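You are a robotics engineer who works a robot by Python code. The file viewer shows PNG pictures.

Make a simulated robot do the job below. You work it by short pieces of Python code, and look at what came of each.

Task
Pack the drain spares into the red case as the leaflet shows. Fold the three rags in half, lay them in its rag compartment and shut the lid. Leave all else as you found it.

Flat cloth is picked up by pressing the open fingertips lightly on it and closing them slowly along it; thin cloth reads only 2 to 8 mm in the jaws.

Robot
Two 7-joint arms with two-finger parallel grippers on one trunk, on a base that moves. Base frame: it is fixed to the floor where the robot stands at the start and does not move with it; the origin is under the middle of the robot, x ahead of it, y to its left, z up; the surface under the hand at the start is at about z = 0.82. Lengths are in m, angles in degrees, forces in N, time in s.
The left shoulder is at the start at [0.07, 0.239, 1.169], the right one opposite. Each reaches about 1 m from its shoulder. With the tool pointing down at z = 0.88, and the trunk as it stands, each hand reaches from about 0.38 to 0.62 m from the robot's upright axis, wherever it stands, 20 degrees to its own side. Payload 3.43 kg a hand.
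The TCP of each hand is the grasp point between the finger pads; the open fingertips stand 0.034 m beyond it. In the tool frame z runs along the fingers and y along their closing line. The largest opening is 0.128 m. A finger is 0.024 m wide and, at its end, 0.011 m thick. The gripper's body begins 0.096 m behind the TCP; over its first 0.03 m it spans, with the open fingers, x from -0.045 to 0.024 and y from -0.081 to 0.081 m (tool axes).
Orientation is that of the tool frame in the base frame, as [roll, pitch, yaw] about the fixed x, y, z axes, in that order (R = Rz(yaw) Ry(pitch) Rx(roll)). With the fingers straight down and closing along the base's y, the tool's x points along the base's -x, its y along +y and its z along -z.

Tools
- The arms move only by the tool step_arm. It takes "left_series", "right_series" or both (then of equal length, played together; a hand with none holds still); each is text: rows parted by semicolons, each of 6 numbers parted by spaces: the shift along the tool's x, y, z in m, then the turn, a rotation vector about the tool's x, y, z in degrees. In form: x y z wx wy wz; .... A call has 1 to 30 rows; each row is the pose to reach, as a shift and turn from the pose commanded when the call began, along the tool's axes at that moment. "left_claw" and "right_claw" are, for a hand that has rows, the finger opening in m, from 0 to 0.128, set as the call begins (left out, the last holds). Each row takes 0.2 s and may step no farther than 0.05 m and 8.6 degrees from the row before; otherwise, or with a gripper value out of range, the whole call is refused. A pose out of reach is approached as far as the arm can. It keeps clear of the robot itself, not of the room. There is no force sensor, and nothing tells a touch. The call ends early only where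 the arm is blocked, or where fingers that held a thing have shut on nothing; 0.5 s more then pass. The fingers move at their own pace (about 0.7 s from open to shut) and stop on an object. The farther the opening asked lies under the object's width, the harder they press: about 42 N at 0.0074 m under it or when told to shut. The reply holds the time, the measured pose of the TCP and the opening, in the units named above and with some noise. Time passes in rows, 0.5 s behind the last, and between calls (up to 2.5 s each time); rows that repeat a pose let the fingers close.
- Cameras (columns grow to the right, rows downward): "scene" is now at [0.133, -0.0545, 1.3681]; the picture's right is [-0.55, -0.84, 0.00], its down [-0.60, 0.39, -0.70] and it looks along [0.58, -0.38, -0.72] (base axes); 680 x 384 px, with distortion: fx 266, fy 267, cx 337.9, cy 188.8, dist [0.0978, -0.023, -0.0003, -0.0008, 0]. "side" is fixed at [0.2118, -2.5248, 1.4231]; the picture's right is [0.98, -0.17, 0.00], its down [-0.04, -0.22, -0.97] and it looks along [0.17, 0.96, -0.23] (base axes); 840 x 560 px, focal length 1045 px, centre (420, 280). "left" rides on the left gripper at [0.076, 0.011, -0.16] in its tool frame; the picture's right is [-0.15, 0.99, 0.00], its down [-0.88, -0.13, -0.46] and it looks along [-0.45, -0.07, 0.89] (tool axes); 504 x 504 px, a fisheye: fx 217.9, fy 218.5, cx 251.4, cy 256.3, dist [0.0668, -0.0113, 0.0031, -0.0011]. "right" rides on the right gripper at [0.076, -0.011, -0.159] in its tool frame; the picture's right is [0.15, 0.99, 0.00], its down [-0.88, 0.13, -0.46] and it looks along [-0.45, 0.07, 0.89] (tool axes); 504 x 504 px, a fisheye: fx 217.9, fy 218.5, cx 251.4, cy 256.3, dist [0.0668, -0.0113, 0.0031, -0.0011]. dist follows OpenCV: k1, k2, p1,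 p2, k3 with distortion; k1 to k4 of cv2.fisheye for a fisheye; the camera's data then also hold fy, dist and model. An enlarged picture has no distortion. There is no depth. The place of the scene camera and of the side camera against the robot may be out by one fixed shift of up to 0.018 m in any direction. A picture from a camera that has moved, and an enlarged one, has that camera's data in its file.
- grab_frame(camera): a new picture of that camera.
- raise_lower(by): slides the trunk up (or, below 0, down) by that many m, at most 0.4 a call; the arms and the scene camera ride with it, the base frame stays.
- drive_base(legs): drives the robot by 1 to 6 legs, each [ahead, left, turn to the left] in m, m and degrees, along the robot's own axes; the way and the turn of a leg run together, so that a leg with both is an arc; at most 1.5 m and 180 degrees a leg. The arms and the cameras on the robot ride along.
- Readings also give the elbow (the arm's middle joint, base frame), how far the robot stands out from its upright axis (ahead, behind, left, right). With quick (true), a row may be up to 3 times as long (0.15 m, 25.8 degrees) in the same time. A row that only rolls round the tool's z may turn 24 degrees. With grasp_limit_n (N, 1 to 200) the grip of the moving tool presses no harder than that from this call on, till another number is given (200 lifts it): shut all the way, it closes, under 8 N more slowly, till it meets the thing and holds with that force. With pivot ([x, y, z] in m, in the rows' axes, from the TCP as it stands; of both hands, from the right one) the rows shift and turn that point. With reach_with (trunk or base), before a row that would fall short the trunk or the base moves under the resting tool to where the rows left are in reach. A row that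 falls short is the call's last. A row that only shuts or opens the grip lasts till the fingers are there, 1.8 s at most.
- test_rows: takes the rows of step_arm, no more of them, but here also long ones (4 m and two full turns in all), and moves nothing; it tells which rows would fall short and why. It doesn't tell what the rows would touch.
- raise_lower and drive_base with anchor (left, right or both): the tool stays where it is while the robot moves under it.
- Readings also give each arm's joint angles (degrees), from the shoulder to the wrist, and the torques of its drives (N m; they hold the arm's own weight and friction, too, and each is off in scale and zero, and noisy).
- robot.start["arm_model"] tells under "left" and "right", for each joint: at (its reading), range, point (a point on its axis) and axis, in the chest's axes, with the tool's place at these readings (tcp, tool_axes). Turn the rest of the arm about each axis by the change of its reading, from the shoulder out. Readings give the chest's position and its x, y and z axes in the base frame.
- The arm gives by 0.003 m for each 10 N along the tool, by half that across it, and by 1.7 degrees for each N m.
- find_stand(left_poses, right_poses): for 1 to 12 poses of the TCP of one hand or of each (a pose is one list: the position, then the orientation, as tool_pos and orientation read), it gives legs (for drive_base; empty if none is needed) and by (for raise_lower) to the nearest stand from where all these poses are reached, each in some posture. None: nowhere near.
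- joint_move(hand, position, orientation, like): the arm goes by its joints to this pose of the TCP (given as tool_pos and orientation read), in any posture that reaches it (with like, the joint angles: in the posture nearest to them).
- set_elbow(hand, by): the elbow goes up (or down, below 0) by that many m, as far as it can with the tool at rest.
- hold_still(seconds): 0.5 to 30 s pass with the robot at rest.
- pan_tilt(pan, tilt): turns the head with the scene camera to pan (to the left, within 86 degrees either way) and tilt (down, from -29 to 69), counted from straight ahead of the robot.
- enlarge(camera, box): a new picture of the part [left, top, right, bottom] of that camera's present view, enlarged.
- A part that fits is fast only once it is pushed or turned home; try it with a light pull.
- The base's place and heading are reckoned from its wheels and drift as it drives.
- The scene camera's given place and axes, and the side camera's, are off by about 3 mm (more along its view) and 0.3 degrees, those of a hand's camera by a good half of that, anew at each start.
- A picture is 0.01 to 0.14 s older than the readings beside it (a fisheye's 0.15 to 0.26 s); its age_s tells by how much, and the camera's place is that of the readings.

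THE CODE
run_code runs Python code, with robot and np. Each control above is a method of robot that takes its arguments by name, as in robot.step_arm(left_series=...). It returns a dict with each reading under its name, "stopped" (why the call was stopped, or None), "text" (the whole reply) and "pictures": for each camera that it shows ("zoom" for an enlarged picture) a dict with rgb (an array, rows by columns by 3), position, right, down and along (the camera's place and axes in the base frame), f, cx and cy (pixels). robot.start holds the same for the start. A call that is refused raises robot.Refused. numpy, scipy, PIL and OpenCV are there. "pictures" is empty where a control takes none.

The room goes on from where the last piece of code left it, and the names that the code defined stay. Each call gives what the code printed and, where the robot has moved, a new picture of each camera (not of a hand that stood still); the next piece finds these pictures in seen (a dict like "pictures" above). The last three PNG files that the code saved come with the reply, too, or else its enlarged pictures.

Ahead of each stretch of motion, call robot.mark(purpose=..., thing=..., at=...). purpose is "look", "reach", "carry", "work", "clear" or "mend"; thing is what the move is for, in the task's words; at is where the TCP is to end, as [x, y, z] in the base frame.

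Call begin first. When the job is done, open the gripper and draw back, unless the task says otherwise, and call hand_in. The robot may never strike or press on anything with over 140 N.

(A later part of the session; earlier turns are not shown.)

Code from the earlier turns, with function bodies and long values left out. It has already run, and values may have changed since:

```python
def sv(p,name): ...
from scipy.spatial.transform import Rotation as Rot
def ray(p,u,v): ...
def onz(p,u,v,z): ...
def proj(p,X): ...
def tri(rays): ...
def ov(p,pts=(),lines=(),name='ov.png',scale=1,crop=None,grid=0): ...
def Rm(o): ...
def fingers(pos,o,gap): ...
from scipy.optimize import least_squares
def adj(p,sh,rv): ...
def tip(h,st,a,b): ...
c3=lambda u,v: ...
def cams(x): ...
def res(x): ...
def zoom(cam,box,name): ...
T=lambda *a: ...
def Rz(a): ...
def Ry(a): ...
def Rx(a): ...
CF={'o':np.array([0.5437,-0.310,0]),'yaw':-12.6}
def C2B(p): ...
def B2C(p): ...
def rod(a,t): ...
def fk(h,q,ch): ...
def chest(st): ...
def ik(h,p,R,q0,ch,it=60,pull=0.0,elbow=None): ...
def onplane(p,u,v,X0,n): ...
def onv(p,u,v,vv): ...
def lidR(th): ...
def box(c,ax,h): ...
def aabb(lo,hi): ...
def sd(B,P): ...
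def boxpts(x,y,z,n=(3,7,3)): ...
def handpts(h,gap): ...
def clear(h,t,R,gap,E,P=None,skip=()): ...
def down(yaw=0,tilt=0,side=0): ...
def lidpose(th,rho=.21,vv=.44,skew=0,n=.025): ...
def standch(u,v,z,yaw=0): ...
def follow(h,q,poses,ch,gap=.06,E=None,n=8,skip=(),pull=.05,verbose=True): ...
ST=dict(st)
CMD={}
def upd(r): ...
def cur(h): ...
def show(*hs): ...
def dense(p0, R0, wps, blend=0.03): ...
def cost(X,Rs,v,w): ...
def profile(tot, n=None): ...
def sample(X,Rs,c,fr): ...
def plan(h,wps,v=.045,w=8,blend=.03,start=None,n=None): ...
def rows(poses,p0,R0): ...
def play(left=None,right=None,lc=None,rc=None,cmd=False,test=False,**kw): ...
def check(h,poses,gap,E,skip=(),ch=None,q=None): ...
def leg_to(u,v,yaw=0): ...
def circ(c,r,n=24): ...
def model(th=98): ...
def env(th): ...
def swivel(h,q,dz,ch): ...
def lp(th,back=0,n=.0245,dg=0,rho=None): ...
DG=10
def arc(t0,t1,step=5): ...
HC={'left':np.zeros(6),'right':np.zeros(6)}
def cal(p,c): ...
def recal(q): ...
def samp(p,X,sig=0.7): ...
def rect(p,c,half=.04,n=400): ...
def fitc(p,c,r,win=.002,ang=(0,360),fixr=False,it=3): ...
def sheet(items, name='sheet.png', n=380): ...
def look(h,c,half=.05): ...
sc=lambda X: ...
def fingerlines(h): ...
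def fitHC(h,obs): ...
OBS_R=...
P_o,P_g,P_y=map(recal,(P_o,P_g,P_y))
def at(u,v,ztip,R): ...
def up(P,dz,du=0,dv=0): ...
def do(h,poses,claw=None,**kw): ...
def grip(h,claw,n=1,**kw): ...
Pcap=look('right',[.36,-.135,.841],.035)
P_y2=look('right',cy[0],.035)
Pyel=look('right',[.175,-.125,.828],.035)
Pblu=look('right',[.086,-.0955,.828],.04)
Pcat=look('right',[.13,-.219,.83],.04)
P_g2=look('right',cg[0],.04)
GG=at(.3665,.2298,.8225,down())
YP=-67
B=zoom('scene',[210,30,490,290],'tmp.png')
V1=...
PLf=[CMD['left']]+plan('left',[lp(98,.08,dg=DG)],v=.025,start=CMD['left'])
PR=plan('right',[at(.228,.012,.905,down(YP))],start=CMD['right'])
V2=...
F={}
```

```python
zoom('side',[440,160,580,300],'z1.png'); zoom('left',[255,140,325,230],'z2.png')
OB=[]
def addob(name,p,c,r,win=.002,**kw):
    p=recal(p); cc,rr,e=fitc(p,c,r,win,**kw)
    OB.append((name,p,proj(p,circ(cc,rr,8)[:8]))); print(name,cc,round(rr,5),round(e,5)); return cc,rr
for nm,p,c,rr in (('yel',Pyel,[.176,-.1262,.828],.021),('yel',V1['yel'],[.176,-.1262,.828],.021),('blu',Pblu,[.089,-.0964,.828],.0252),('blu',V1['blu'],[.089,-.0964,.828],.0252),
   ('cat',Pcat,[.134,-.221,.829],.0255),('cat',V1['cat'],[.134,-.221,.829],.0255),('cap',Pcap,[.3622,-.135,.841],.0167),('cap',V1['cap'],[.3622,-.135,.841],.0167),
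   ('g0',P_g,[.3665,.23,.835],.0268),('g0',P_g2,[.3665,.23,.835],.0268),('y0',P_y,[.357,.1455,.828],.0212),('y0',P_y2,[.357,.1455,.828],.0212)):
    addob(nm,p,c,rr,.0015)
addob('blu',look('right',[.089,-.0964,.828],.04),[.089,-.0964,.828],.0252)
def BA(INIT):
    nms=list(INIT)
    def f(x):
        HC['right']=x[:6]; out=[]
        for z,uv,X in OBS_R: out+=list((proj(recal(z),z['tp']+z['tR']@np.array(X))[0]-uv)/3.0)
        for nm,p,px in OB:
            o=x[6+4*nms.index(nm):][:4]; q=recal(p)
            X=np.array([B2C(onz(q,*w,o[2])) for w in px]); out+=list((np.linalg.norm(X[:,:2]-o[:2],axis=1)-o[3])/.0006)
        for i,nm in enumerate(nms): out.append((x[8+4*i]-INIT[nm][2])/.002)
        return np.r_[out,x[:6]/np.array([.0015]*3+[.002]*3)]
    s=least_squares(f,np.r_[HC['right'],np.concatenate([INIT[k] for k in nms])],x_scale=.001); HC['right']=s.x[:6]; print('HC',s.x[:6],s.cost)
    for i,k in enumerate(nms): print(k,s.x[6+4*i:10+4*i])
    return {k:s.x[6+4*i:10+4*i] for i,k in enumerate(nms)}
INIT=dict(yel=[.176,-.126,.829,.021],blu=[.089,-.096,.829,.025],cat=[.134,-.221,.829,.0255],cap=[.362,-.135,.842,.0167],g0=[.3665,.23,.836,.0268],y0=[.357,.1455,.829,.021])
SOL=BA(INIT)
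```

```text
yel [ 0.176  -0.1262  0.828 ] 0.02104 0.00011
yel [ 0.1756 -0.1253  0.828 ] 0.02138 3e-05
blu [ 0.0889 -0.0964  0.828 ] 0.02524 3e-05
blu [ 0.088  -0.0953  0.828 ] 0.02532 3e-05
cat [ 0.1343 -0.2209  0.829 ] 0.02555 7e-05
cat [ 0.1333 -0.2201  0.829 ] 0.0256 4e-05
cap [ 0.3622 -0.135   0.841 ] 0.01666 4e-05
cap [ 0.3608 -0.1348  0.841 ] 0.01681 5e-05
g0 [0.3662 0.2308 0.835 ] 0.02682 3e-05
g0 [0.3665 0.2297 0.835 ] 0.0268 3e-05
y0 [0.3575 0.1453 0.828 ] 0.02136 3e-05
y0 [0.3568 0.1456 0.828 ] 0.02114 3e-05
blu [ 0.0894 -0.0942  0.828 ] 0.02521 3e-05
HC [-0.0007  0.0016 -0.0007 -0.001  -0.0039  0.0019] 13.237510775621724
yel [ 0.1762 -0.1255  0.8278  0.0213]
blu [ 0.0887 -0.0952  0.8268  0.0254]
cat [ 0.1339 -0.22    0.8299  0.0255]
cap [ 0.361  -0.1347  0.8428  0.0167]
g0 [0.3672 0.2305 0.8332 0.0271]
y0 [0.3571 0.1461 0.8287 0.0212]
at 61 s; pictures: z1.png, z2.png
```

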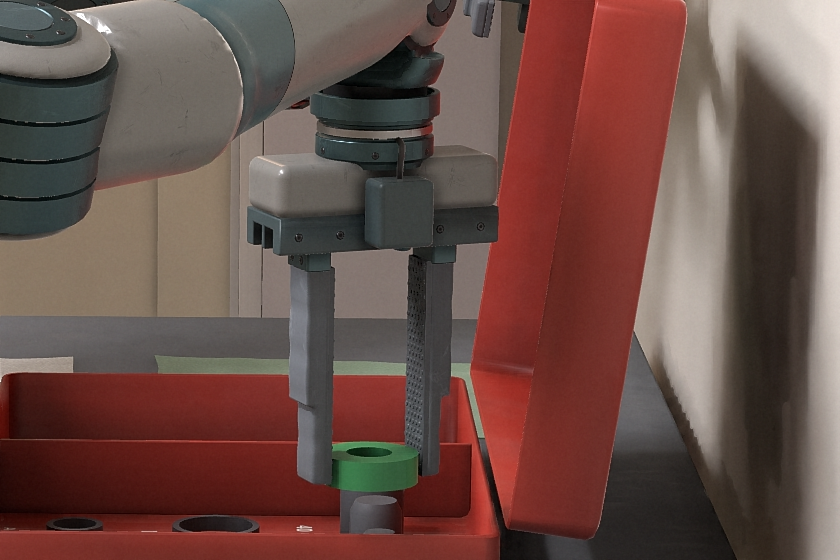

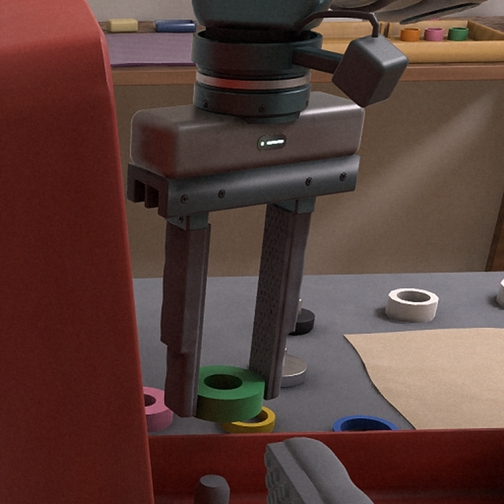

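```python
_hp=handpts
def handpts(h,gap):
    o=_hp(h,gap); o['body']=(np.vstack([boxpts((-.025,.025),(-.083,.083),(-.155,-.096),(6,17,5)),boxpts((-.046,-.025),(-.03,.03),(-.14,-.096),(3,5,4))]),0); return o
_check=check
def check(h,poses,gap,E,skip=(),ch=None,q=None,lim=.004):
    ch=ch or chest(ST); q=ST[h+'_joint angles'] if q is None else q; worst={}; em=0
    for j,(p,R) in enumerate(poses):
        q,e=ik(h,p,R,q,ch,it=30,pull=.03); em=max(em,e); t,Rt,P,A=fk(h,q,ch)
        for d,k,en in clear(h,p,R,gap,E[j] if isinstance(E,list) else E,P,skip)[:6]:
            if d<worst.get((k,en),(9,))[0]: worst[(k,en)]=(d,j)
    W=sorted([(v[0],k,v[1]) for k,v in worst.items()])[:3]
    print(h,len(poses),'rows; ikerr %.3f'%em,'q',np.round(q).astype(int),'elb',np.round(B2C(P[3]),2),W)
    assert W[0][0]>lim and em<.003,'plan not clear'
    return q
V2={k:recal(p) for k,p in V2.items()}
G0={'p3':([.2335,.048,.863],.0087),'p32':([.2335,.126,.863],.012),'p40':([.2335,.204,.863],.016),'sCat':([.142,.0785,.834],.0307),'sPlug':([.141,.187,.834],.0258),'sCap':([.059,.078,.834],.0218),'sAer':([.058,.187,.834],.017)}
for k,(c,rr) in G0.items():
    cc,r1,e=fitc(V2[k],c,rr,.0015); F[k]=(cc,r1); print(k,cc,r1,e, fitc(V2[k],cc,r1-.004,.001)[:2] if k[0]=='s' else '')
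def held(ztool,r,win=.0015,half=.04,**kw):
    p,R=cur('right'); c=B2C(p+R@[0,0,ztool]); P=look('right',c,half); cc,rr,e=fitc(P,c,r,win,**kw)
    off=P['tR'].T@(C2B(cc)-P['tp']); print('held',off,'r %.5f e %.5f'%(rr,e)); return off,P,cc,rr
og,Ph,cc,rr=held(.0214,.0126); held(.0214,.027)
sheet([(V2[k],F[k][0],[F[k][1]],.02) for k in ('p3','p32','p40')]+[(Ph,cc,[rr],.035)])
```

```text
p3 [0.2354 0.0481 0.863 ] 0.008464967737423551 1.5636933784253623e-05 
p32 [0.2351 0.126  0.863 ] 0.011948393606842855 2.5716540823834002e-05 
p40 [0.2347 0.204  0.863 ] 0.015947284532389635 3.722081211132621e-05 
sCat [0.1428 0.0786 0.834 ] 0.030673841150076615 3.627772229315959e-05 (array([0.1428, 0.0786, 0.834 ]), np.float64(0.026806640353643614))
sPlug [0.1422 0.1877 0.834 ] 0.02572366090109824 3.3753305413727376e-05 (array([0.1422, 0.1877, 0.834 ]), np.float64(0.021853926256216093))
sCap [0.0595 0.0782 0.834 ] 0.021739310948319313 2.1243637356873506e-05 (array([0.0595, 0.0782, 0.834 ]), np.float64(0.01789082276136096))
sAer [0.0587 0.1873 0.834 ] 0.016819278218910213 4.307111181703204e-05 (array([0.0587, 0.1873, 0.834 ]), np.float64(0.012953339475246945))
held [0.0002 0.0006 0.0214] r 0.01251 e 0.00002
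held [0.0002 0.0006 0.0214] r 0.02679 e 0.00004
at 61 s; pictures: sheet.png
```

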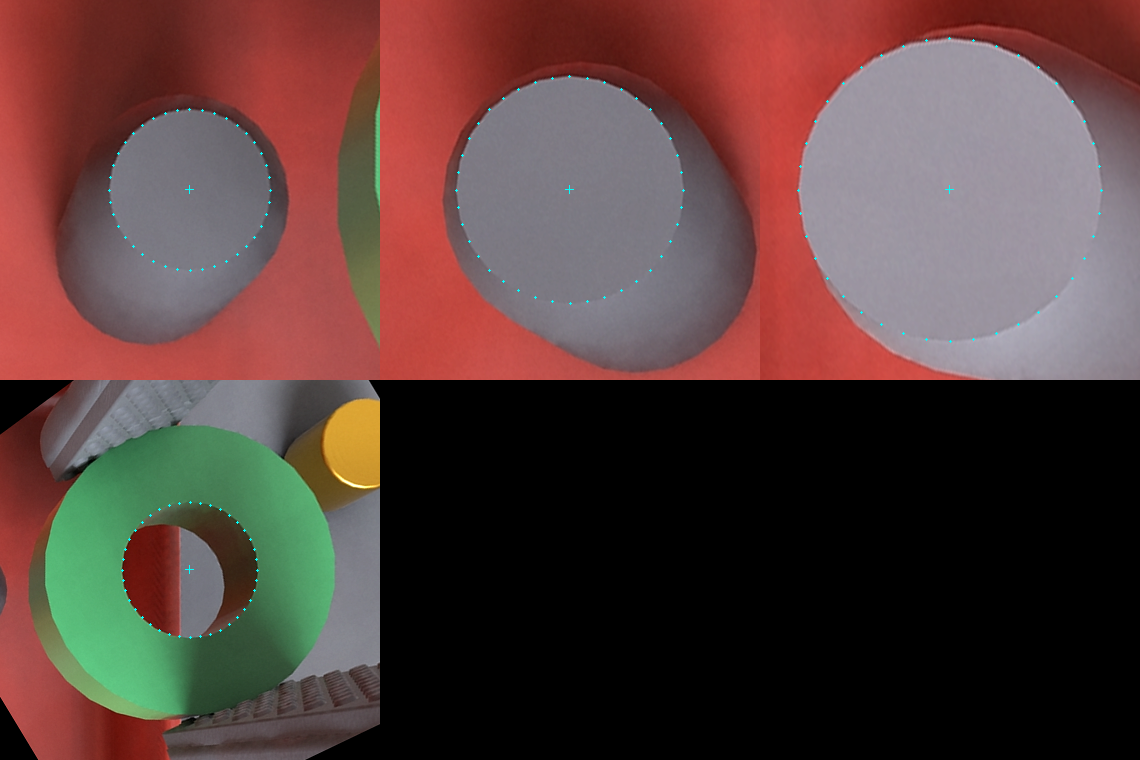

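```python
def over(c,off,ztip,R):
    p,_=at(c[0],c[1],ztip,R); return (p-R@np.array([off[0],off[1],0]),R)
Rp=down(YP)
H=over(F['p3'][0],og,.872,Rp)
PR=plan('right',[up(H,.022),H],v=.02,blend=.02); check('right',PR,.054,env(98),skip=['table'])
r=do('right',PR); show('right'); print('err',B2C(cur('right')[0])-B2C(H[0]))
og2,Ph,cc,rr=held(.0214,.0126); print(cc)
sheet([(Ph,F['p3'][0],[F['p3'][1]],.02),(Ph,cc,[rr],.02)])
zoom('side',[470,245,530,305],'z2.png');
```

```text
right 4 rows; ikerr 0.000 q [  73   36  -85  101 -104   87  -48] elb [ 0.06 -0.24  1.17] [(0.0177, ('fing', 'wR'), 3), (0.0204, ('fing', 'wB'), 3), (0.0259, ('fing', 'lidB'), 3)]
right C [0.2344 0.0473 0.9058] ori [179.9, 0.4, 100.2] gap 0.0525 q [  66   35  -74  102 -110   95  -49] elb [ 0.052 -0.24   1.125] t 62.0
err [-0.0005 -0.0003 -0.0002]
held [0.0003 0.0006 0.0214] r 0.01255 e 0.00002
[0.235  0.0476 0.8844]
at 62 s; pictures: scene, right, side, sheet.png, z2.png
```

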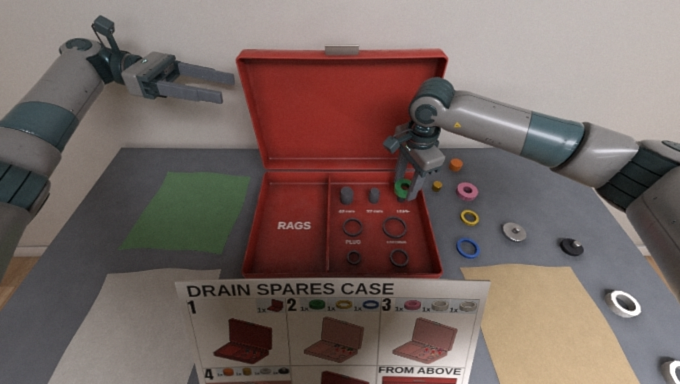

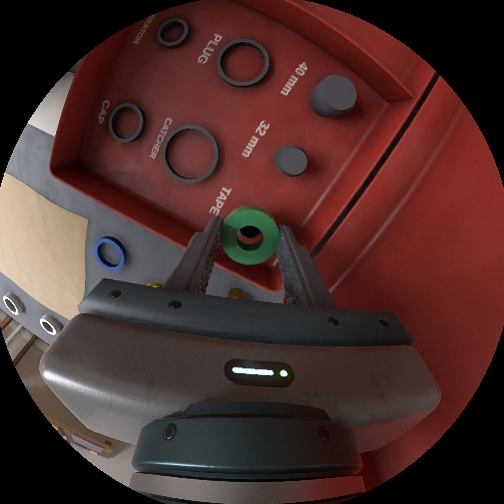

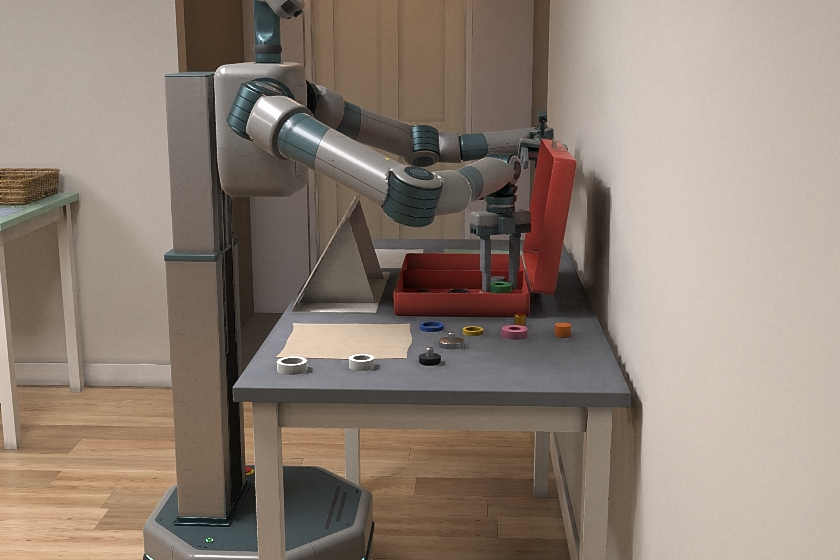

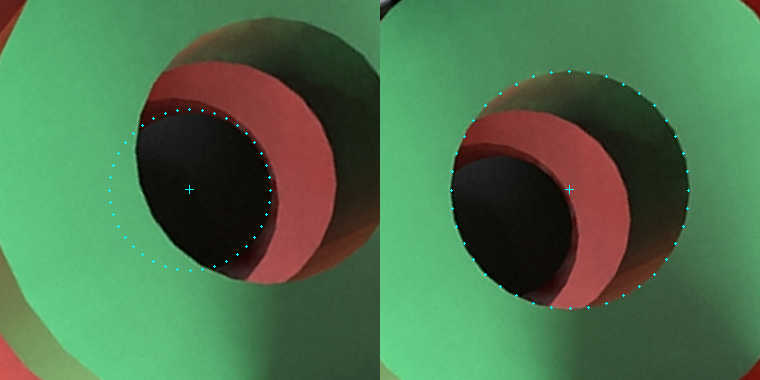

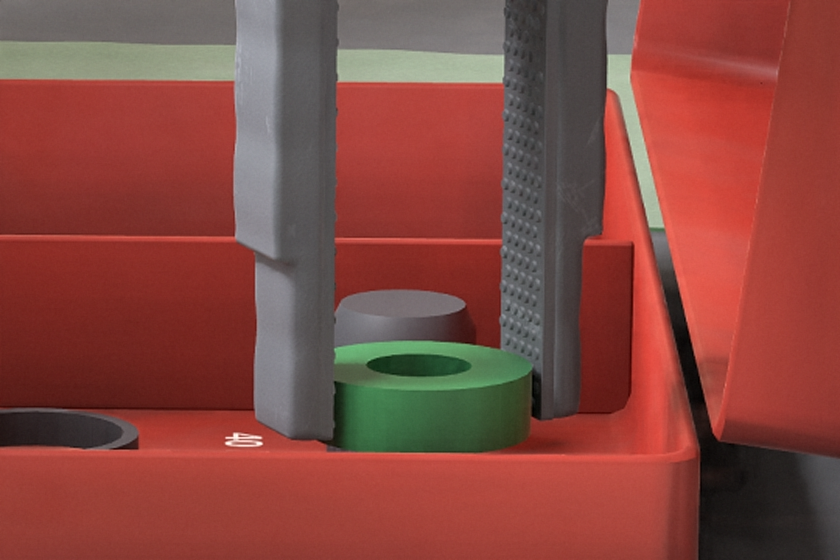

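```python
Dn=over(F['p3'][0],og,.8265,Rp)
PR=plan('right',[over(F['p3'][0],og,.866,Rp)+(0,),Dn],v=.012,blend=0); print(len(PR))
r=do('right',PR); show('right'); print('err',B2C(cur('right')[0])-B2C(Dn[0]))
og2,Ph,cc,rr=held(.0214,.0268); print(cc)
sheet([(Ph,F['p3'][0],[F['p3'][1]],.03),(Ph,cc,[rr],.035)])
print(robot.grab_frame(camera='right').keys())
```

```text
6
right C [0.2352 0.0482 0.8614] ori [-179.9, -0.2, 100.7] gap 0.0525 q [  62   34  -76   99 -112   91  -52] elb [ 0.046 -0.236  1.105] t 63.7
err [0.0002 0.0005 0.0009]
held [0.0003 0.0005 0.0214] r 0.02677 e 0.00004
[0.2354 0.0487 0.84  ]
dict_keys(['stopped', 'text', 'taken', 'pictures'])
at 64 s; pictures: scene, right, side, sheet.png
```

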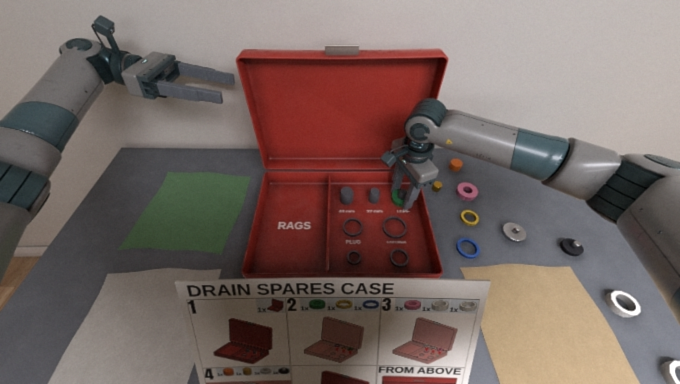

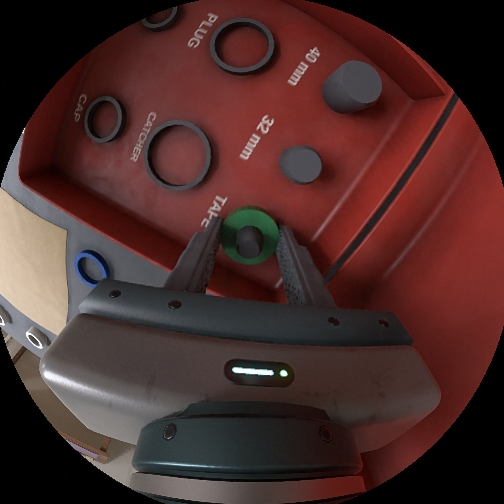

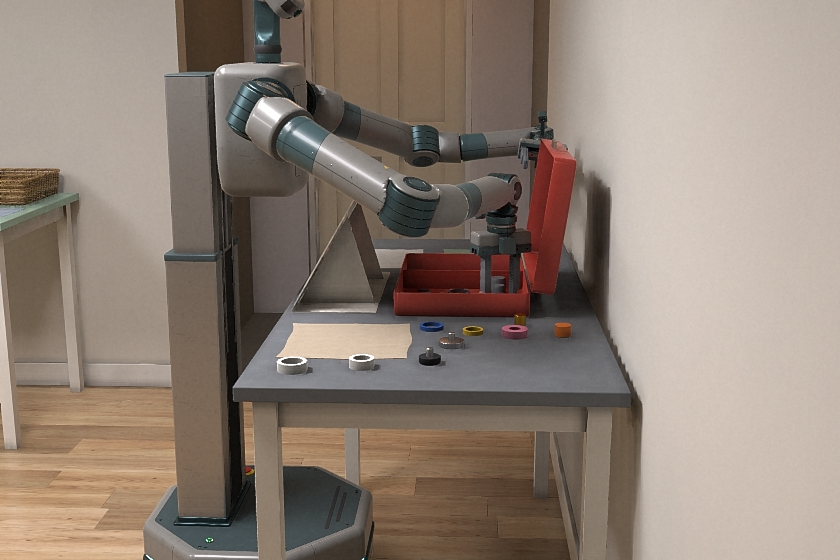

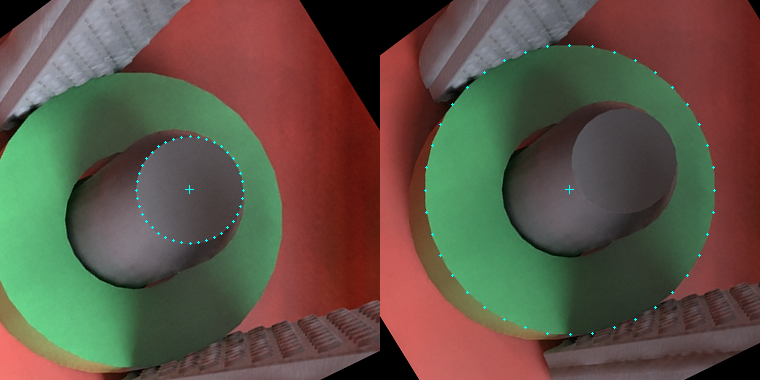

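```python
E98=env(98)
def fetch(c,ztip,R,gap,thing,via=(),rise=.075,v=.045,drop=.06):
    G=at(c[0],c[1],ztip,R); robot.mark(purpose='reach',thing=thing,at=list(map(float,G[0])))
    p0,R0=cur('right'); zt=B2C(p0)[2]-.034
    PR=plan('right',[up((p0,R0),max(.905-zt,.02))+(.025,)]+list(via)+[up(G,drop+.02)+(.04,),G],v=v)
    check('right',PR,gap,E98,skip=['table']); return G,PR
def release(gap,thing):
    robot.mark(purpose='clear',thing=thing,at=list(map(float,cur('right')[0]+[0,0,.075])))
    return grip('right',gap)
def carry(H,thing,gap,via=(),v=.045,final=None):
    robot.mark(purpose='carry',thing=thing,at=list(map(float,(final or H)[0])))
    p0,R0=CMD['right']; zt=B2C(p0)[2]-.034; zh=B2C(H[0])[2]-.034
    PR=plan('right',[up((p0,R0),.905-zt)+(.03,)]+list(via)+[up(H,max(.905-zh,.01))+(.025,),H],v=v,start=CMD['right'])
    check('right',PR,gap,E98,skip=['table']); return do('right',PR,cmd=True)
r=release(.062,'green tape')
G,PR=fetch(SOL['yel'],.8218,Rp,.062,'yellow washer',via=[at(.205,0,.905,Rp)])
r=do('right',PR); show('right')
Pk=look('right',SOL['yel'][:3],.035); c1=fitc(Pk,SOL['yel'][:3],.0212,.0015); print(c1,Pk['tR'].T@(C2B(c1[0])-Pk['tp']))
r=grip('right',.0405); show('right')
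oy,Ph,cc,rr=held(.028,.0207); sheet([(Pk,c1[0],[c1[1]],.03),(Ph,cc,[rr],.03)])
```

```text
right 9 rows; ikerr 0.000 q [  68   58  -89  108 -107   77  -61] elb [-0.05 -0.36  1.18] [(0.0159, ('fing', 'wR'), 0), (0.0166, ('fing', 'wB'), 0), (0.0204, ('fing', 'lidB'), 0)]
right C [ 0.1763 -0.1256  0.8561] ori [-180.0, -0.1, 100.3] gap 0.0624 q [  57   57  -73  109 -110   85  -63] elb [-0.065 -0.364  1.135] t 66.7
(array([ 0.1764, -0.1251,  0.8278]), np.float64(0.021314695736288813), 2.7051153762902038e-05) [0.0004 0.0002 0.0283]
right C [ 0.176  -0.1254  0.8564] ori [179.9, -0.1, 100.3] gap 0.0398 q [  57   57  -73  109 -110   85  -63] elb [-0.066 -0.364  1.135] t 68.0
held [ 0.0005 -0.      0.028 ] r 0.02081 e 0.00023
at 68 s; pictures: scene, right, side, sheet.png
```

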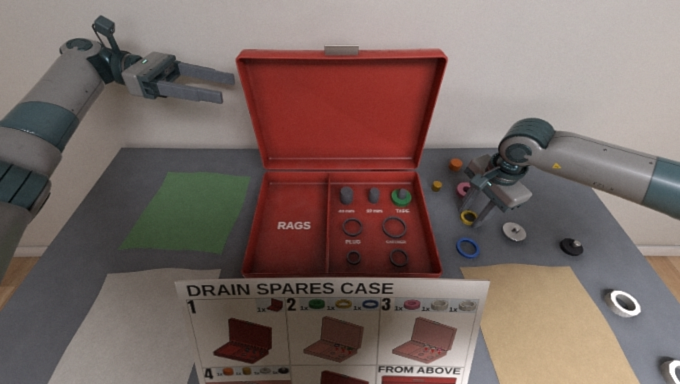

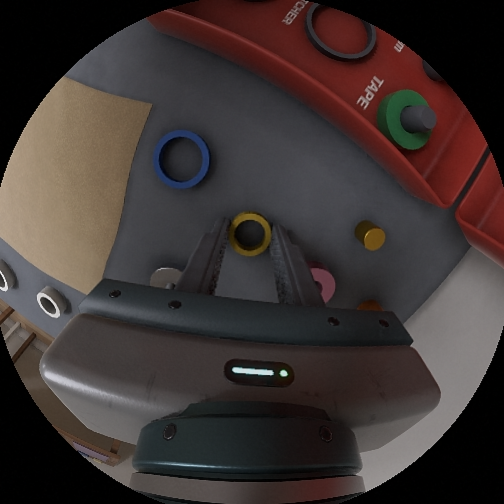

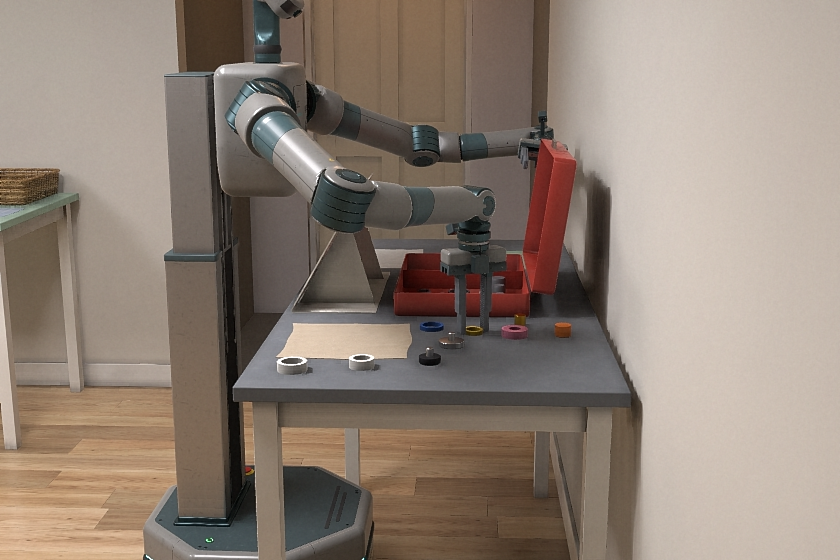

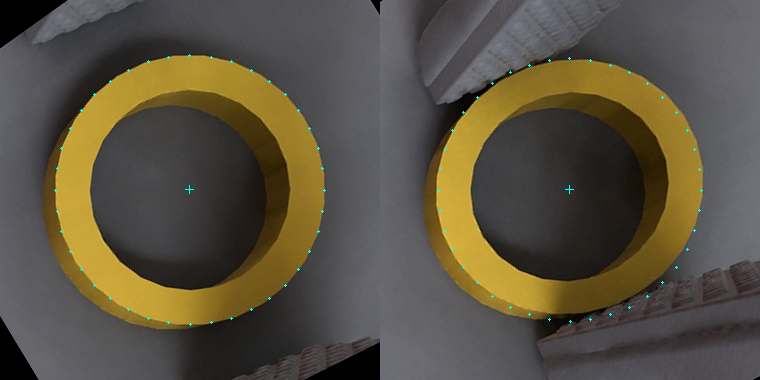

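```python
H=over(F['p32'][0],oy,.870,Rp)
r=carry(H,'yellow washer, onto the 32 mm peg',.041,via=[at(.205,0,.905,Rp)]); show('right'); print('err',B2C(cur('right')[0])-B2C(H[0]))
oy2,Ph,cc,rr=held(.028,.0207); print(cc, F['p32'])
sheet([(Ph,F['p32'][0],[F['p32'][1]],.025),(Ph,cc,[rr],.025)])
zoom('side',[470,245,530,305],'z2.png');
```

```text
right 10 rows; ikerr 0.000 q [  78   27  -93   97 -102   83  -41] elb [ 0.1  -0.18  1.19] [(0.026, ('fing', 'wB'), 9), (0.03, ('fing', 'wR'), 4), (0.0316, ('fing', 'lidB'), 9)]
right C [0.235  0.1255 0.905 ] ori [-180.0, -0.1, 100.3] gap 0.0398 q [  66   26  -75   98 -111   97  -44] elb [ 0.08  -0.178  1.115] t 71.3
err [-0.0003 -0.0001  0.001 ]
held [0.0004 0.0005 0.028 ] r 0.02089 e 0.00021
[0.2353 0.1261 0.877 ] (array([0.2351, 0.126 , 0.863 ]), np.float64(0.011948393606842855))
at 71 s; pictures: scene, right, side, sheet.png, z2.png
```

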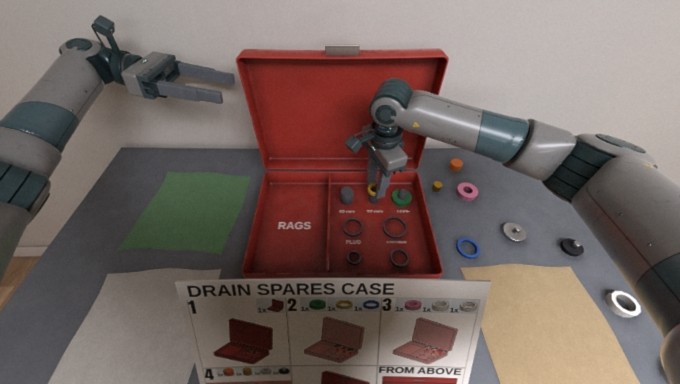

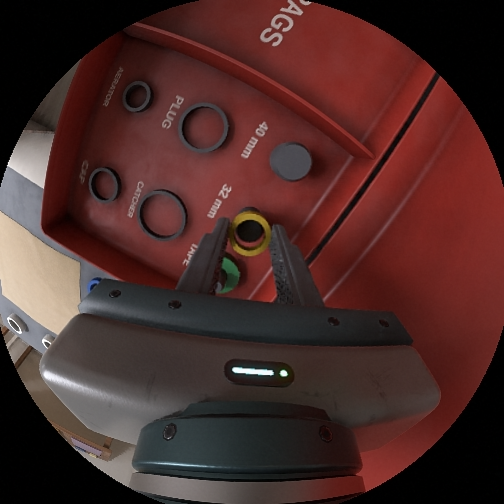

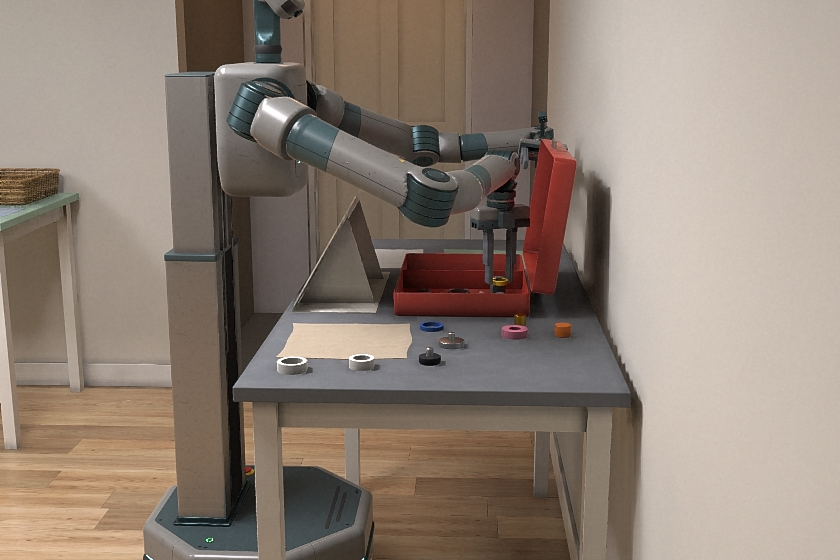

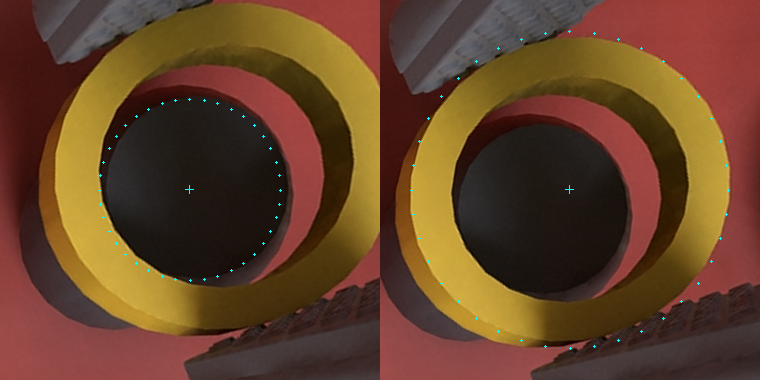

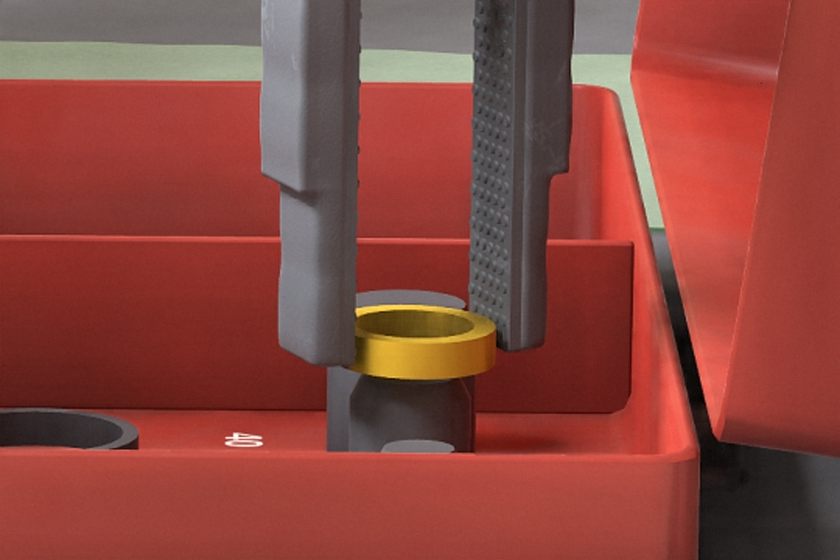

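```python
cp=fitc(Ph,F['p32'][0]+[.0002,-.0008,0],.012,.0008,ang=(-150,40),fixr=True); print(cp)
def lower(c,off,z0,z1,R,v=.012):
    Dn=over(c,off,z1,R); PR=plan('right',[over(c,off,z0,R)+(0,),Dn],v=v,blend=0)
    r=do('right',PR); show('right'); print('err',B2C(cur('right')[0])-B2C(Dn[0])); return r
r=lower(cp[0],oy2,.866,.8262,Rp,v=.01)
_,Ph,cc,rr=held(.028,.0207); print(cc)
sheet([(Ph,cp[0],[F['p32'][1]],.03),(Ph,cc,[rr],.035)])
```

```text
(array([0.2357, 0.1247, 0.863 ]), 0.012, 0.00011010675419639074)
right C [0.2354 0.1241 0.865 ] ori [179.9, -0.1, 100.5] gap 0.042 q [  63   26  -77   96 -114   93  -46] elb [ 0.073 -0.176  1.096] t 72.9
err [ 0.     -0.      0.0048]
held [-0.0006 -0.      0.028 ] r 0.02159 e 0.00015
[0.2356 0.1237 0.837 ]
at 73 s; pictures: scene, right, side, sheet.png
```

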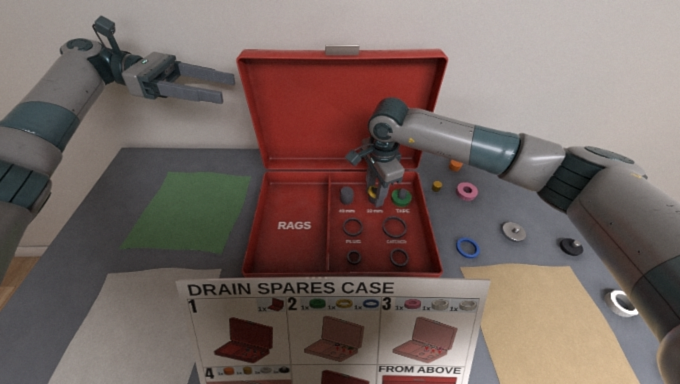

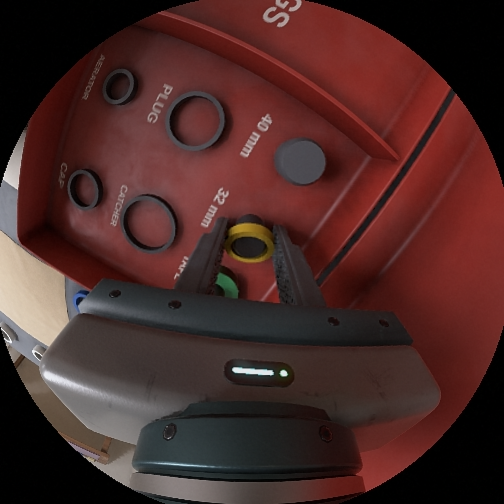

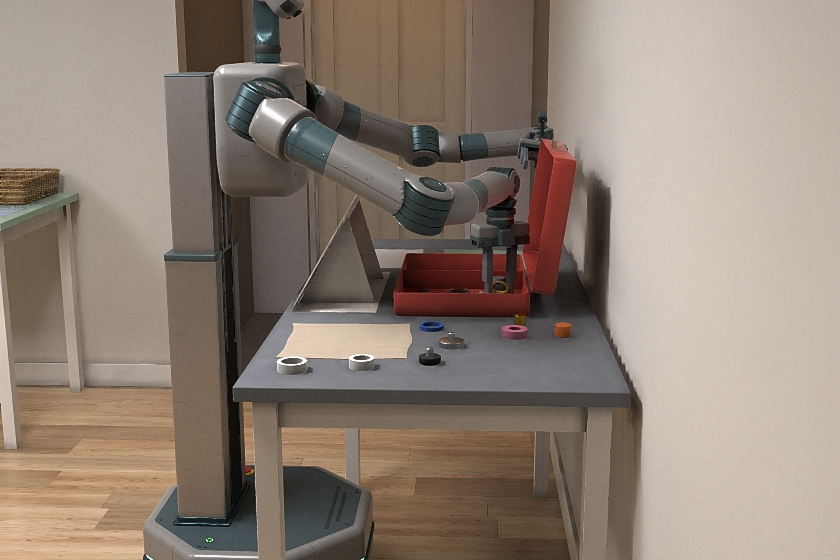

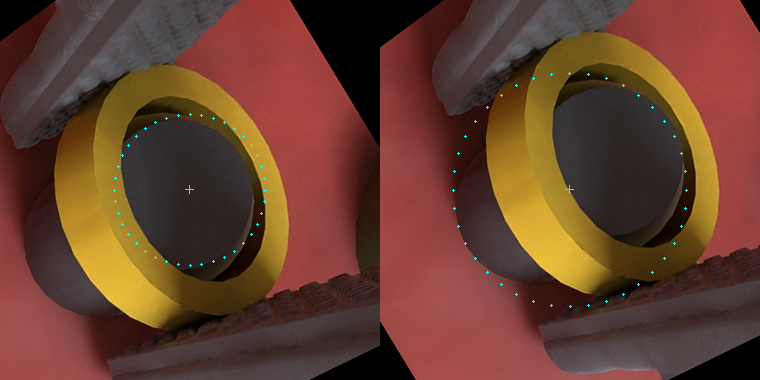

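```python
zS=zoom('side',[478,262,522,300],'z1.png'); zR=zoom('right',[210,200,290,280],'z2.png'); zLf=zoom('left',[265,215,315,265],'z3.png')
print(ST['right_joint torques'])
```

```text
[16.28, 2.33, 2.6, 2.66, -0.97, -0.91, 0.49]
at 73 s; pictures: z1.png, z2.png, z3.png
```

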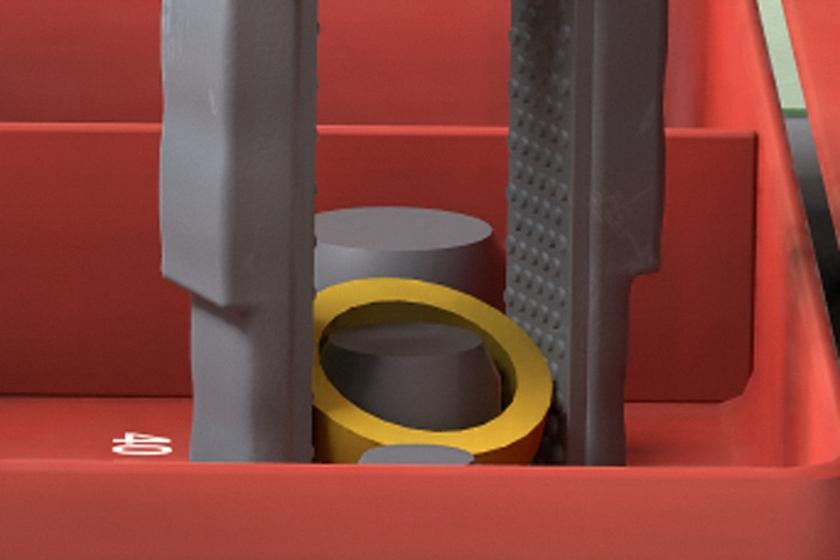

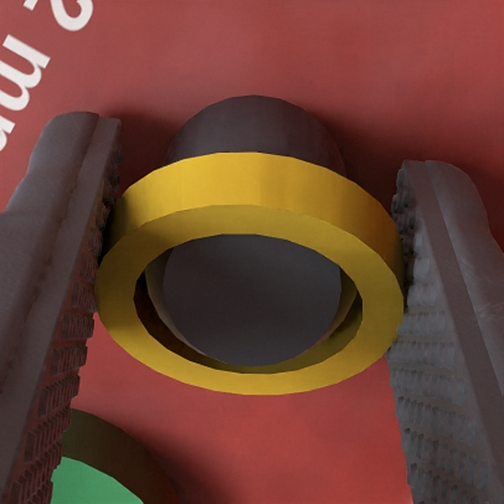

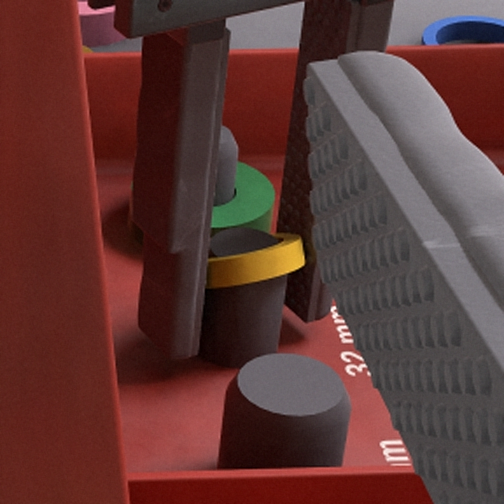

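```python
robot.mark(purpose='mend',thing='yellow washer, tilted on the 32 mm peg',at=list(map(float,CMD['right'][0])))
r=grip('right',.054); show('right')
zS=zoom('side',[478,262,522,300],'z1.png'); zR=zoom('right',[210,200,290,280],'z2.png'); zLf=zoom('left',[265,215,315,265],'z3.png')
```

```text
right C [0.2354 0.1241 0.8602] ori [-180.0, -0.1, 100.5] gap 0.0539 q [  63   26  -77   96 -114   93  -46] elb [ 0.073 -0.176  1.094] t 73.6
at 74 s; pictures: scene, right, side, z1.png, z2.png, z3.png
```

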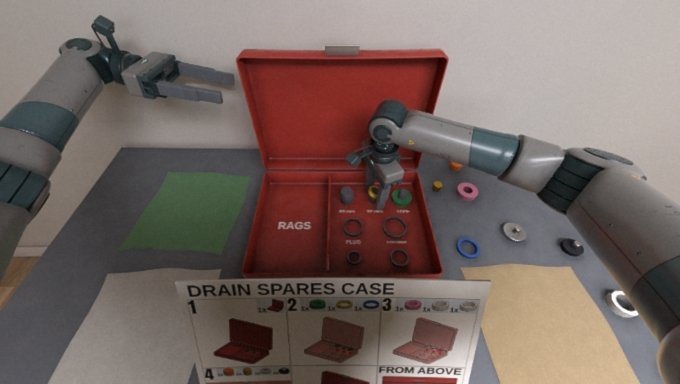

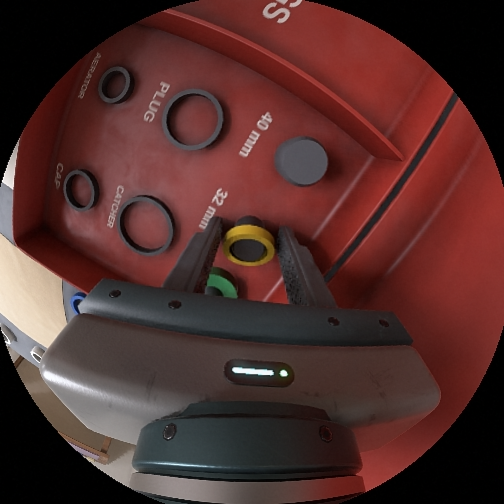

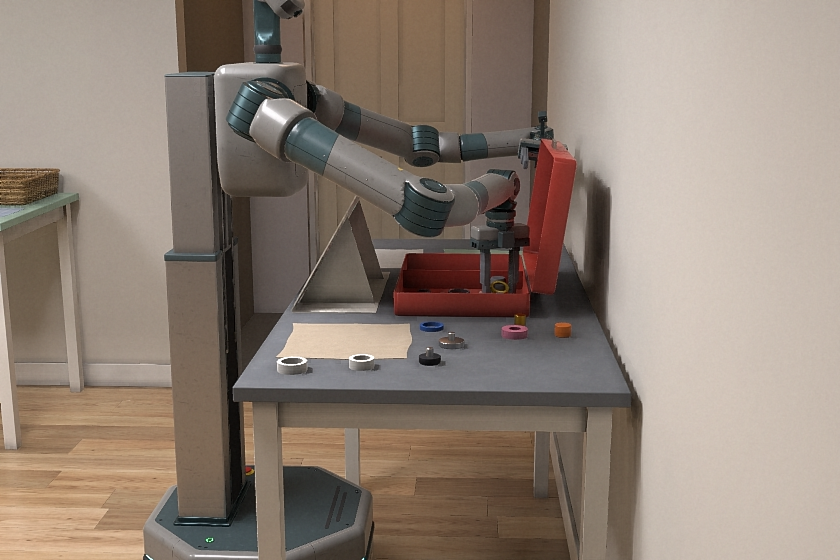

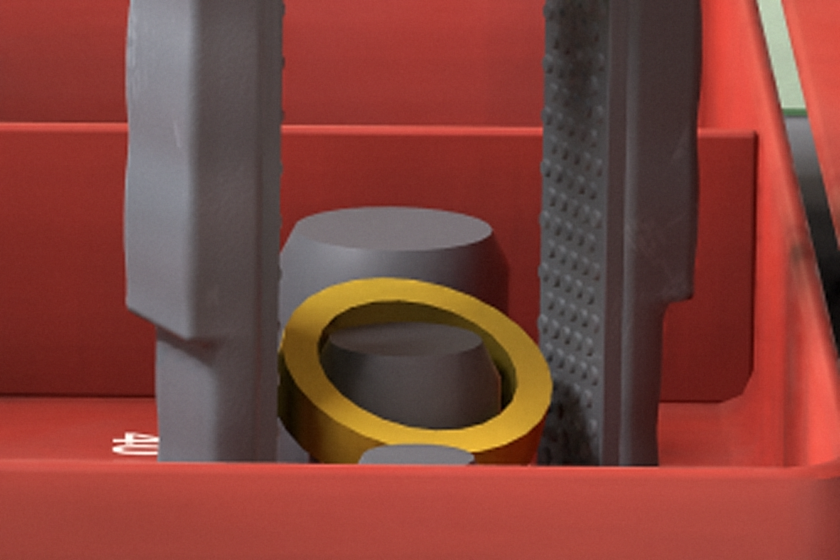

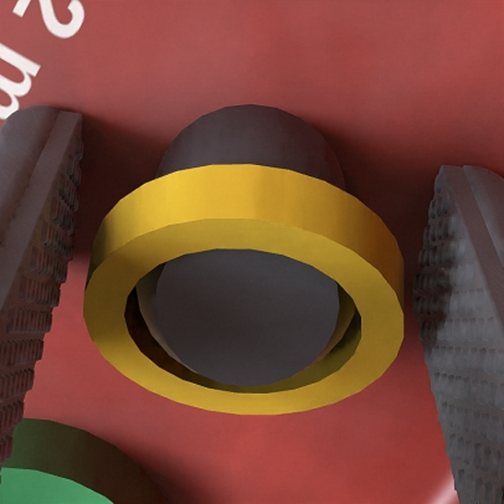

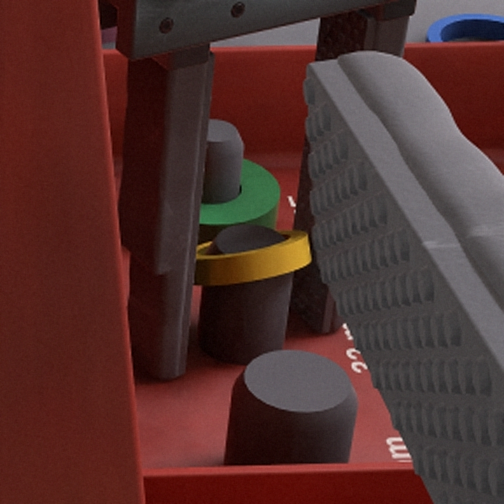

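```python
cp=fitc(zR,[.2354,.125,.863],.012,.001,ang=(-170,20)); print('peg',cp)
def ringpts(x,r,dz=0,n=90):
    R=Rot.from_rotvec([x[3],x[4],0]).as_matrix(); a=np.linspace(0,2*np.pi,n)
    return C2B(x[:3]+np.c_[r*np.cos(a),r*np.sin(a),np.full(n,dz)]@R.T)
obs=[(zR,.0213,0,[(84,312),(130,245),(245,218),(360,248),(404,315),(370,375),(250,414),(130,380)]),(zR,.0157,0,[(125,310),(245,248),(362,312),(250,393)]),
     (zS,.0213,0,[(283,345),(330,290),(395,278),(500,315),(552,385),(520,438),(450,450),(340,420)]),(zS,.0157,0,[(319,350),(395,300),(518,383),(445,429)])]
def f(x):
    out=[]
    for p,r_,dz,px in obs:
        uv=proj(p,ringpts(x,r_,dz,720)+(x[5:8] if p is zS else 0))
        out+=[np.linalg.norm(uv-q,axis=1).min() for q in np.array(px,float)]
    return np.r_[out,x[5:8]/.0005]
s=least_squares(f,[.236,.124,.861,.4,.15,0,0,0],x_scale=.001,diff_step=1e-3); print(s.x,np.round(s.fun,1))
X=B2C(ringpts(s.x,.0213)); j=X[:,2].argmax(); print('high',X[j],'radial',np.linalg.norm(X[j,:2]-cp[0][:2]),'dir',(X[j,:2]-cp[0][:2])/np.linalg.norm(X[j,:2]-cp[0][:2]),'tilt',np.degrees(np.linalg.norm(s.x[3:5])))
print(B2C(ringpts(s.x,.0213,-.009))[j], B2C(CF['o']+Rp[:,0]))
ov(zR,lines=[ringpts(s.x,.0213),ringpts(s.x,.0157),ringpts(s.x,.0213,-.009),circ(cp[0],cp[1]),circ([cp[0][0],cp[0][1],.823],.015),circ([cp[0][0],cp[0][1],.854],.015)],name='o1.png',scale=1.5)
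ov(zS,lines=[ringpts(s.x,.0213),ringpts(s.x,.0157),circ(cp[0],cp[1]),circ([cp[0][0],cp[0][1],.854],.015)],name='o2.png')
```

```text
peg (array([0.2351, 0.1254, 0.863 ]), np.float64(0.01253339792459614), 0.00014970928699774386)
[ 0.2367  0.1216  0.859   0.4096  0.2144 -0.0008  0.0004  0.0008] [ 2.2  0.5  0.8  2.7  0.7  2.7  1.6  0.9  3.5  0.4  1.7  2.2  2.1  2.5  2.7  1.6  1.8  1.1  0.7  2.6  0.9  2.3  2.4  0.9 -1.7  0.8  1.7]
high [0.228  0.1386 0.8685] radial 0.015018038740355266 dir [-0.4747  0.8802] tilt 26.486630934816702
[0.2261 0.1422 0.8604] [-0.3907  0.9205  0.    ]
at 74 s; pictures: o1.png, o2.png
```

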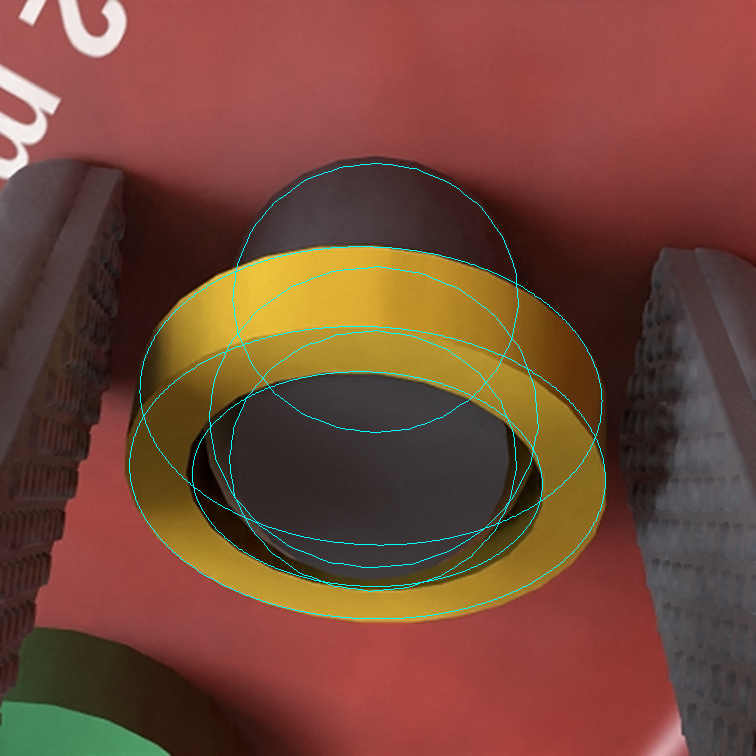

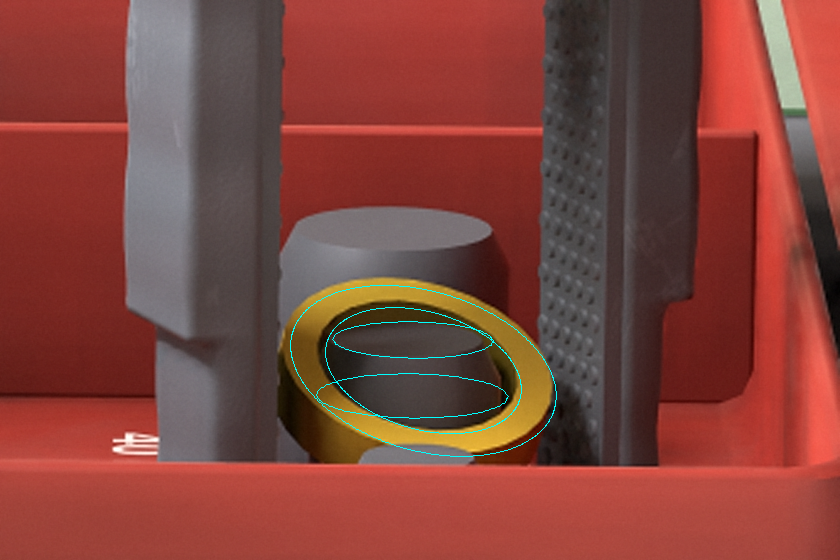

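```python
pc=np.array([.2351,.1252]); dx=B2C(CF['o']+Rp[:,0])[:2]
def edge(rho,z): q=pc+dx*(rho+.012); return at(q[0],q[1],z,Rp)
robot.mark(purpose='mend',thing='yellow washer, tilted on the 32 mm peg',at=list(map(float,edge(.016,.852)[0])))
PR=plan('right',[at(pc[0],pc[1],.882,Rp),edge(.011,.882)],v=.03,blend=.008)
r=do('right',PR)
r=do('right',[edge(.011,.88)],0.0,cmd=True); show('right')
PR=[edge(.0112,.874),edge(.0114,.869),edge(.012,.8655),edge(.0135,.862),edge(.0145,.859)]
r=do('right',PR); show('right'); print(B2C(cur('right')[0])-B2C(PR[-1][0]))
zS=zoom('side',[478,262,522,300],'z1.png'); zR=zoom('right',[200,200,300,300],'z2.png'); zLf=zoom('left',[265,215,315,265],'z3.png')
```

```text
right C [0.2264 0.1463 0.9139] ori [180.0, 0.3, 100.4] gap 0.03 q [  67   24  -75   99 -111   98  -41] elb [ 0.088 -0.163  1.118] t 76.3
right C [0.2224 0.1512 0.8951] ori [-179.4, -0.1, 100.5] gap 0.0 q [  66   23  -76   98 -111   97  -42] elb [ 0.085 -0.158  1.108] t 77.8
[-0.0024  0.0016  0.0021]
at 78 s; pictures: scene, right, side, z1.png, z2.png, z3.png
```

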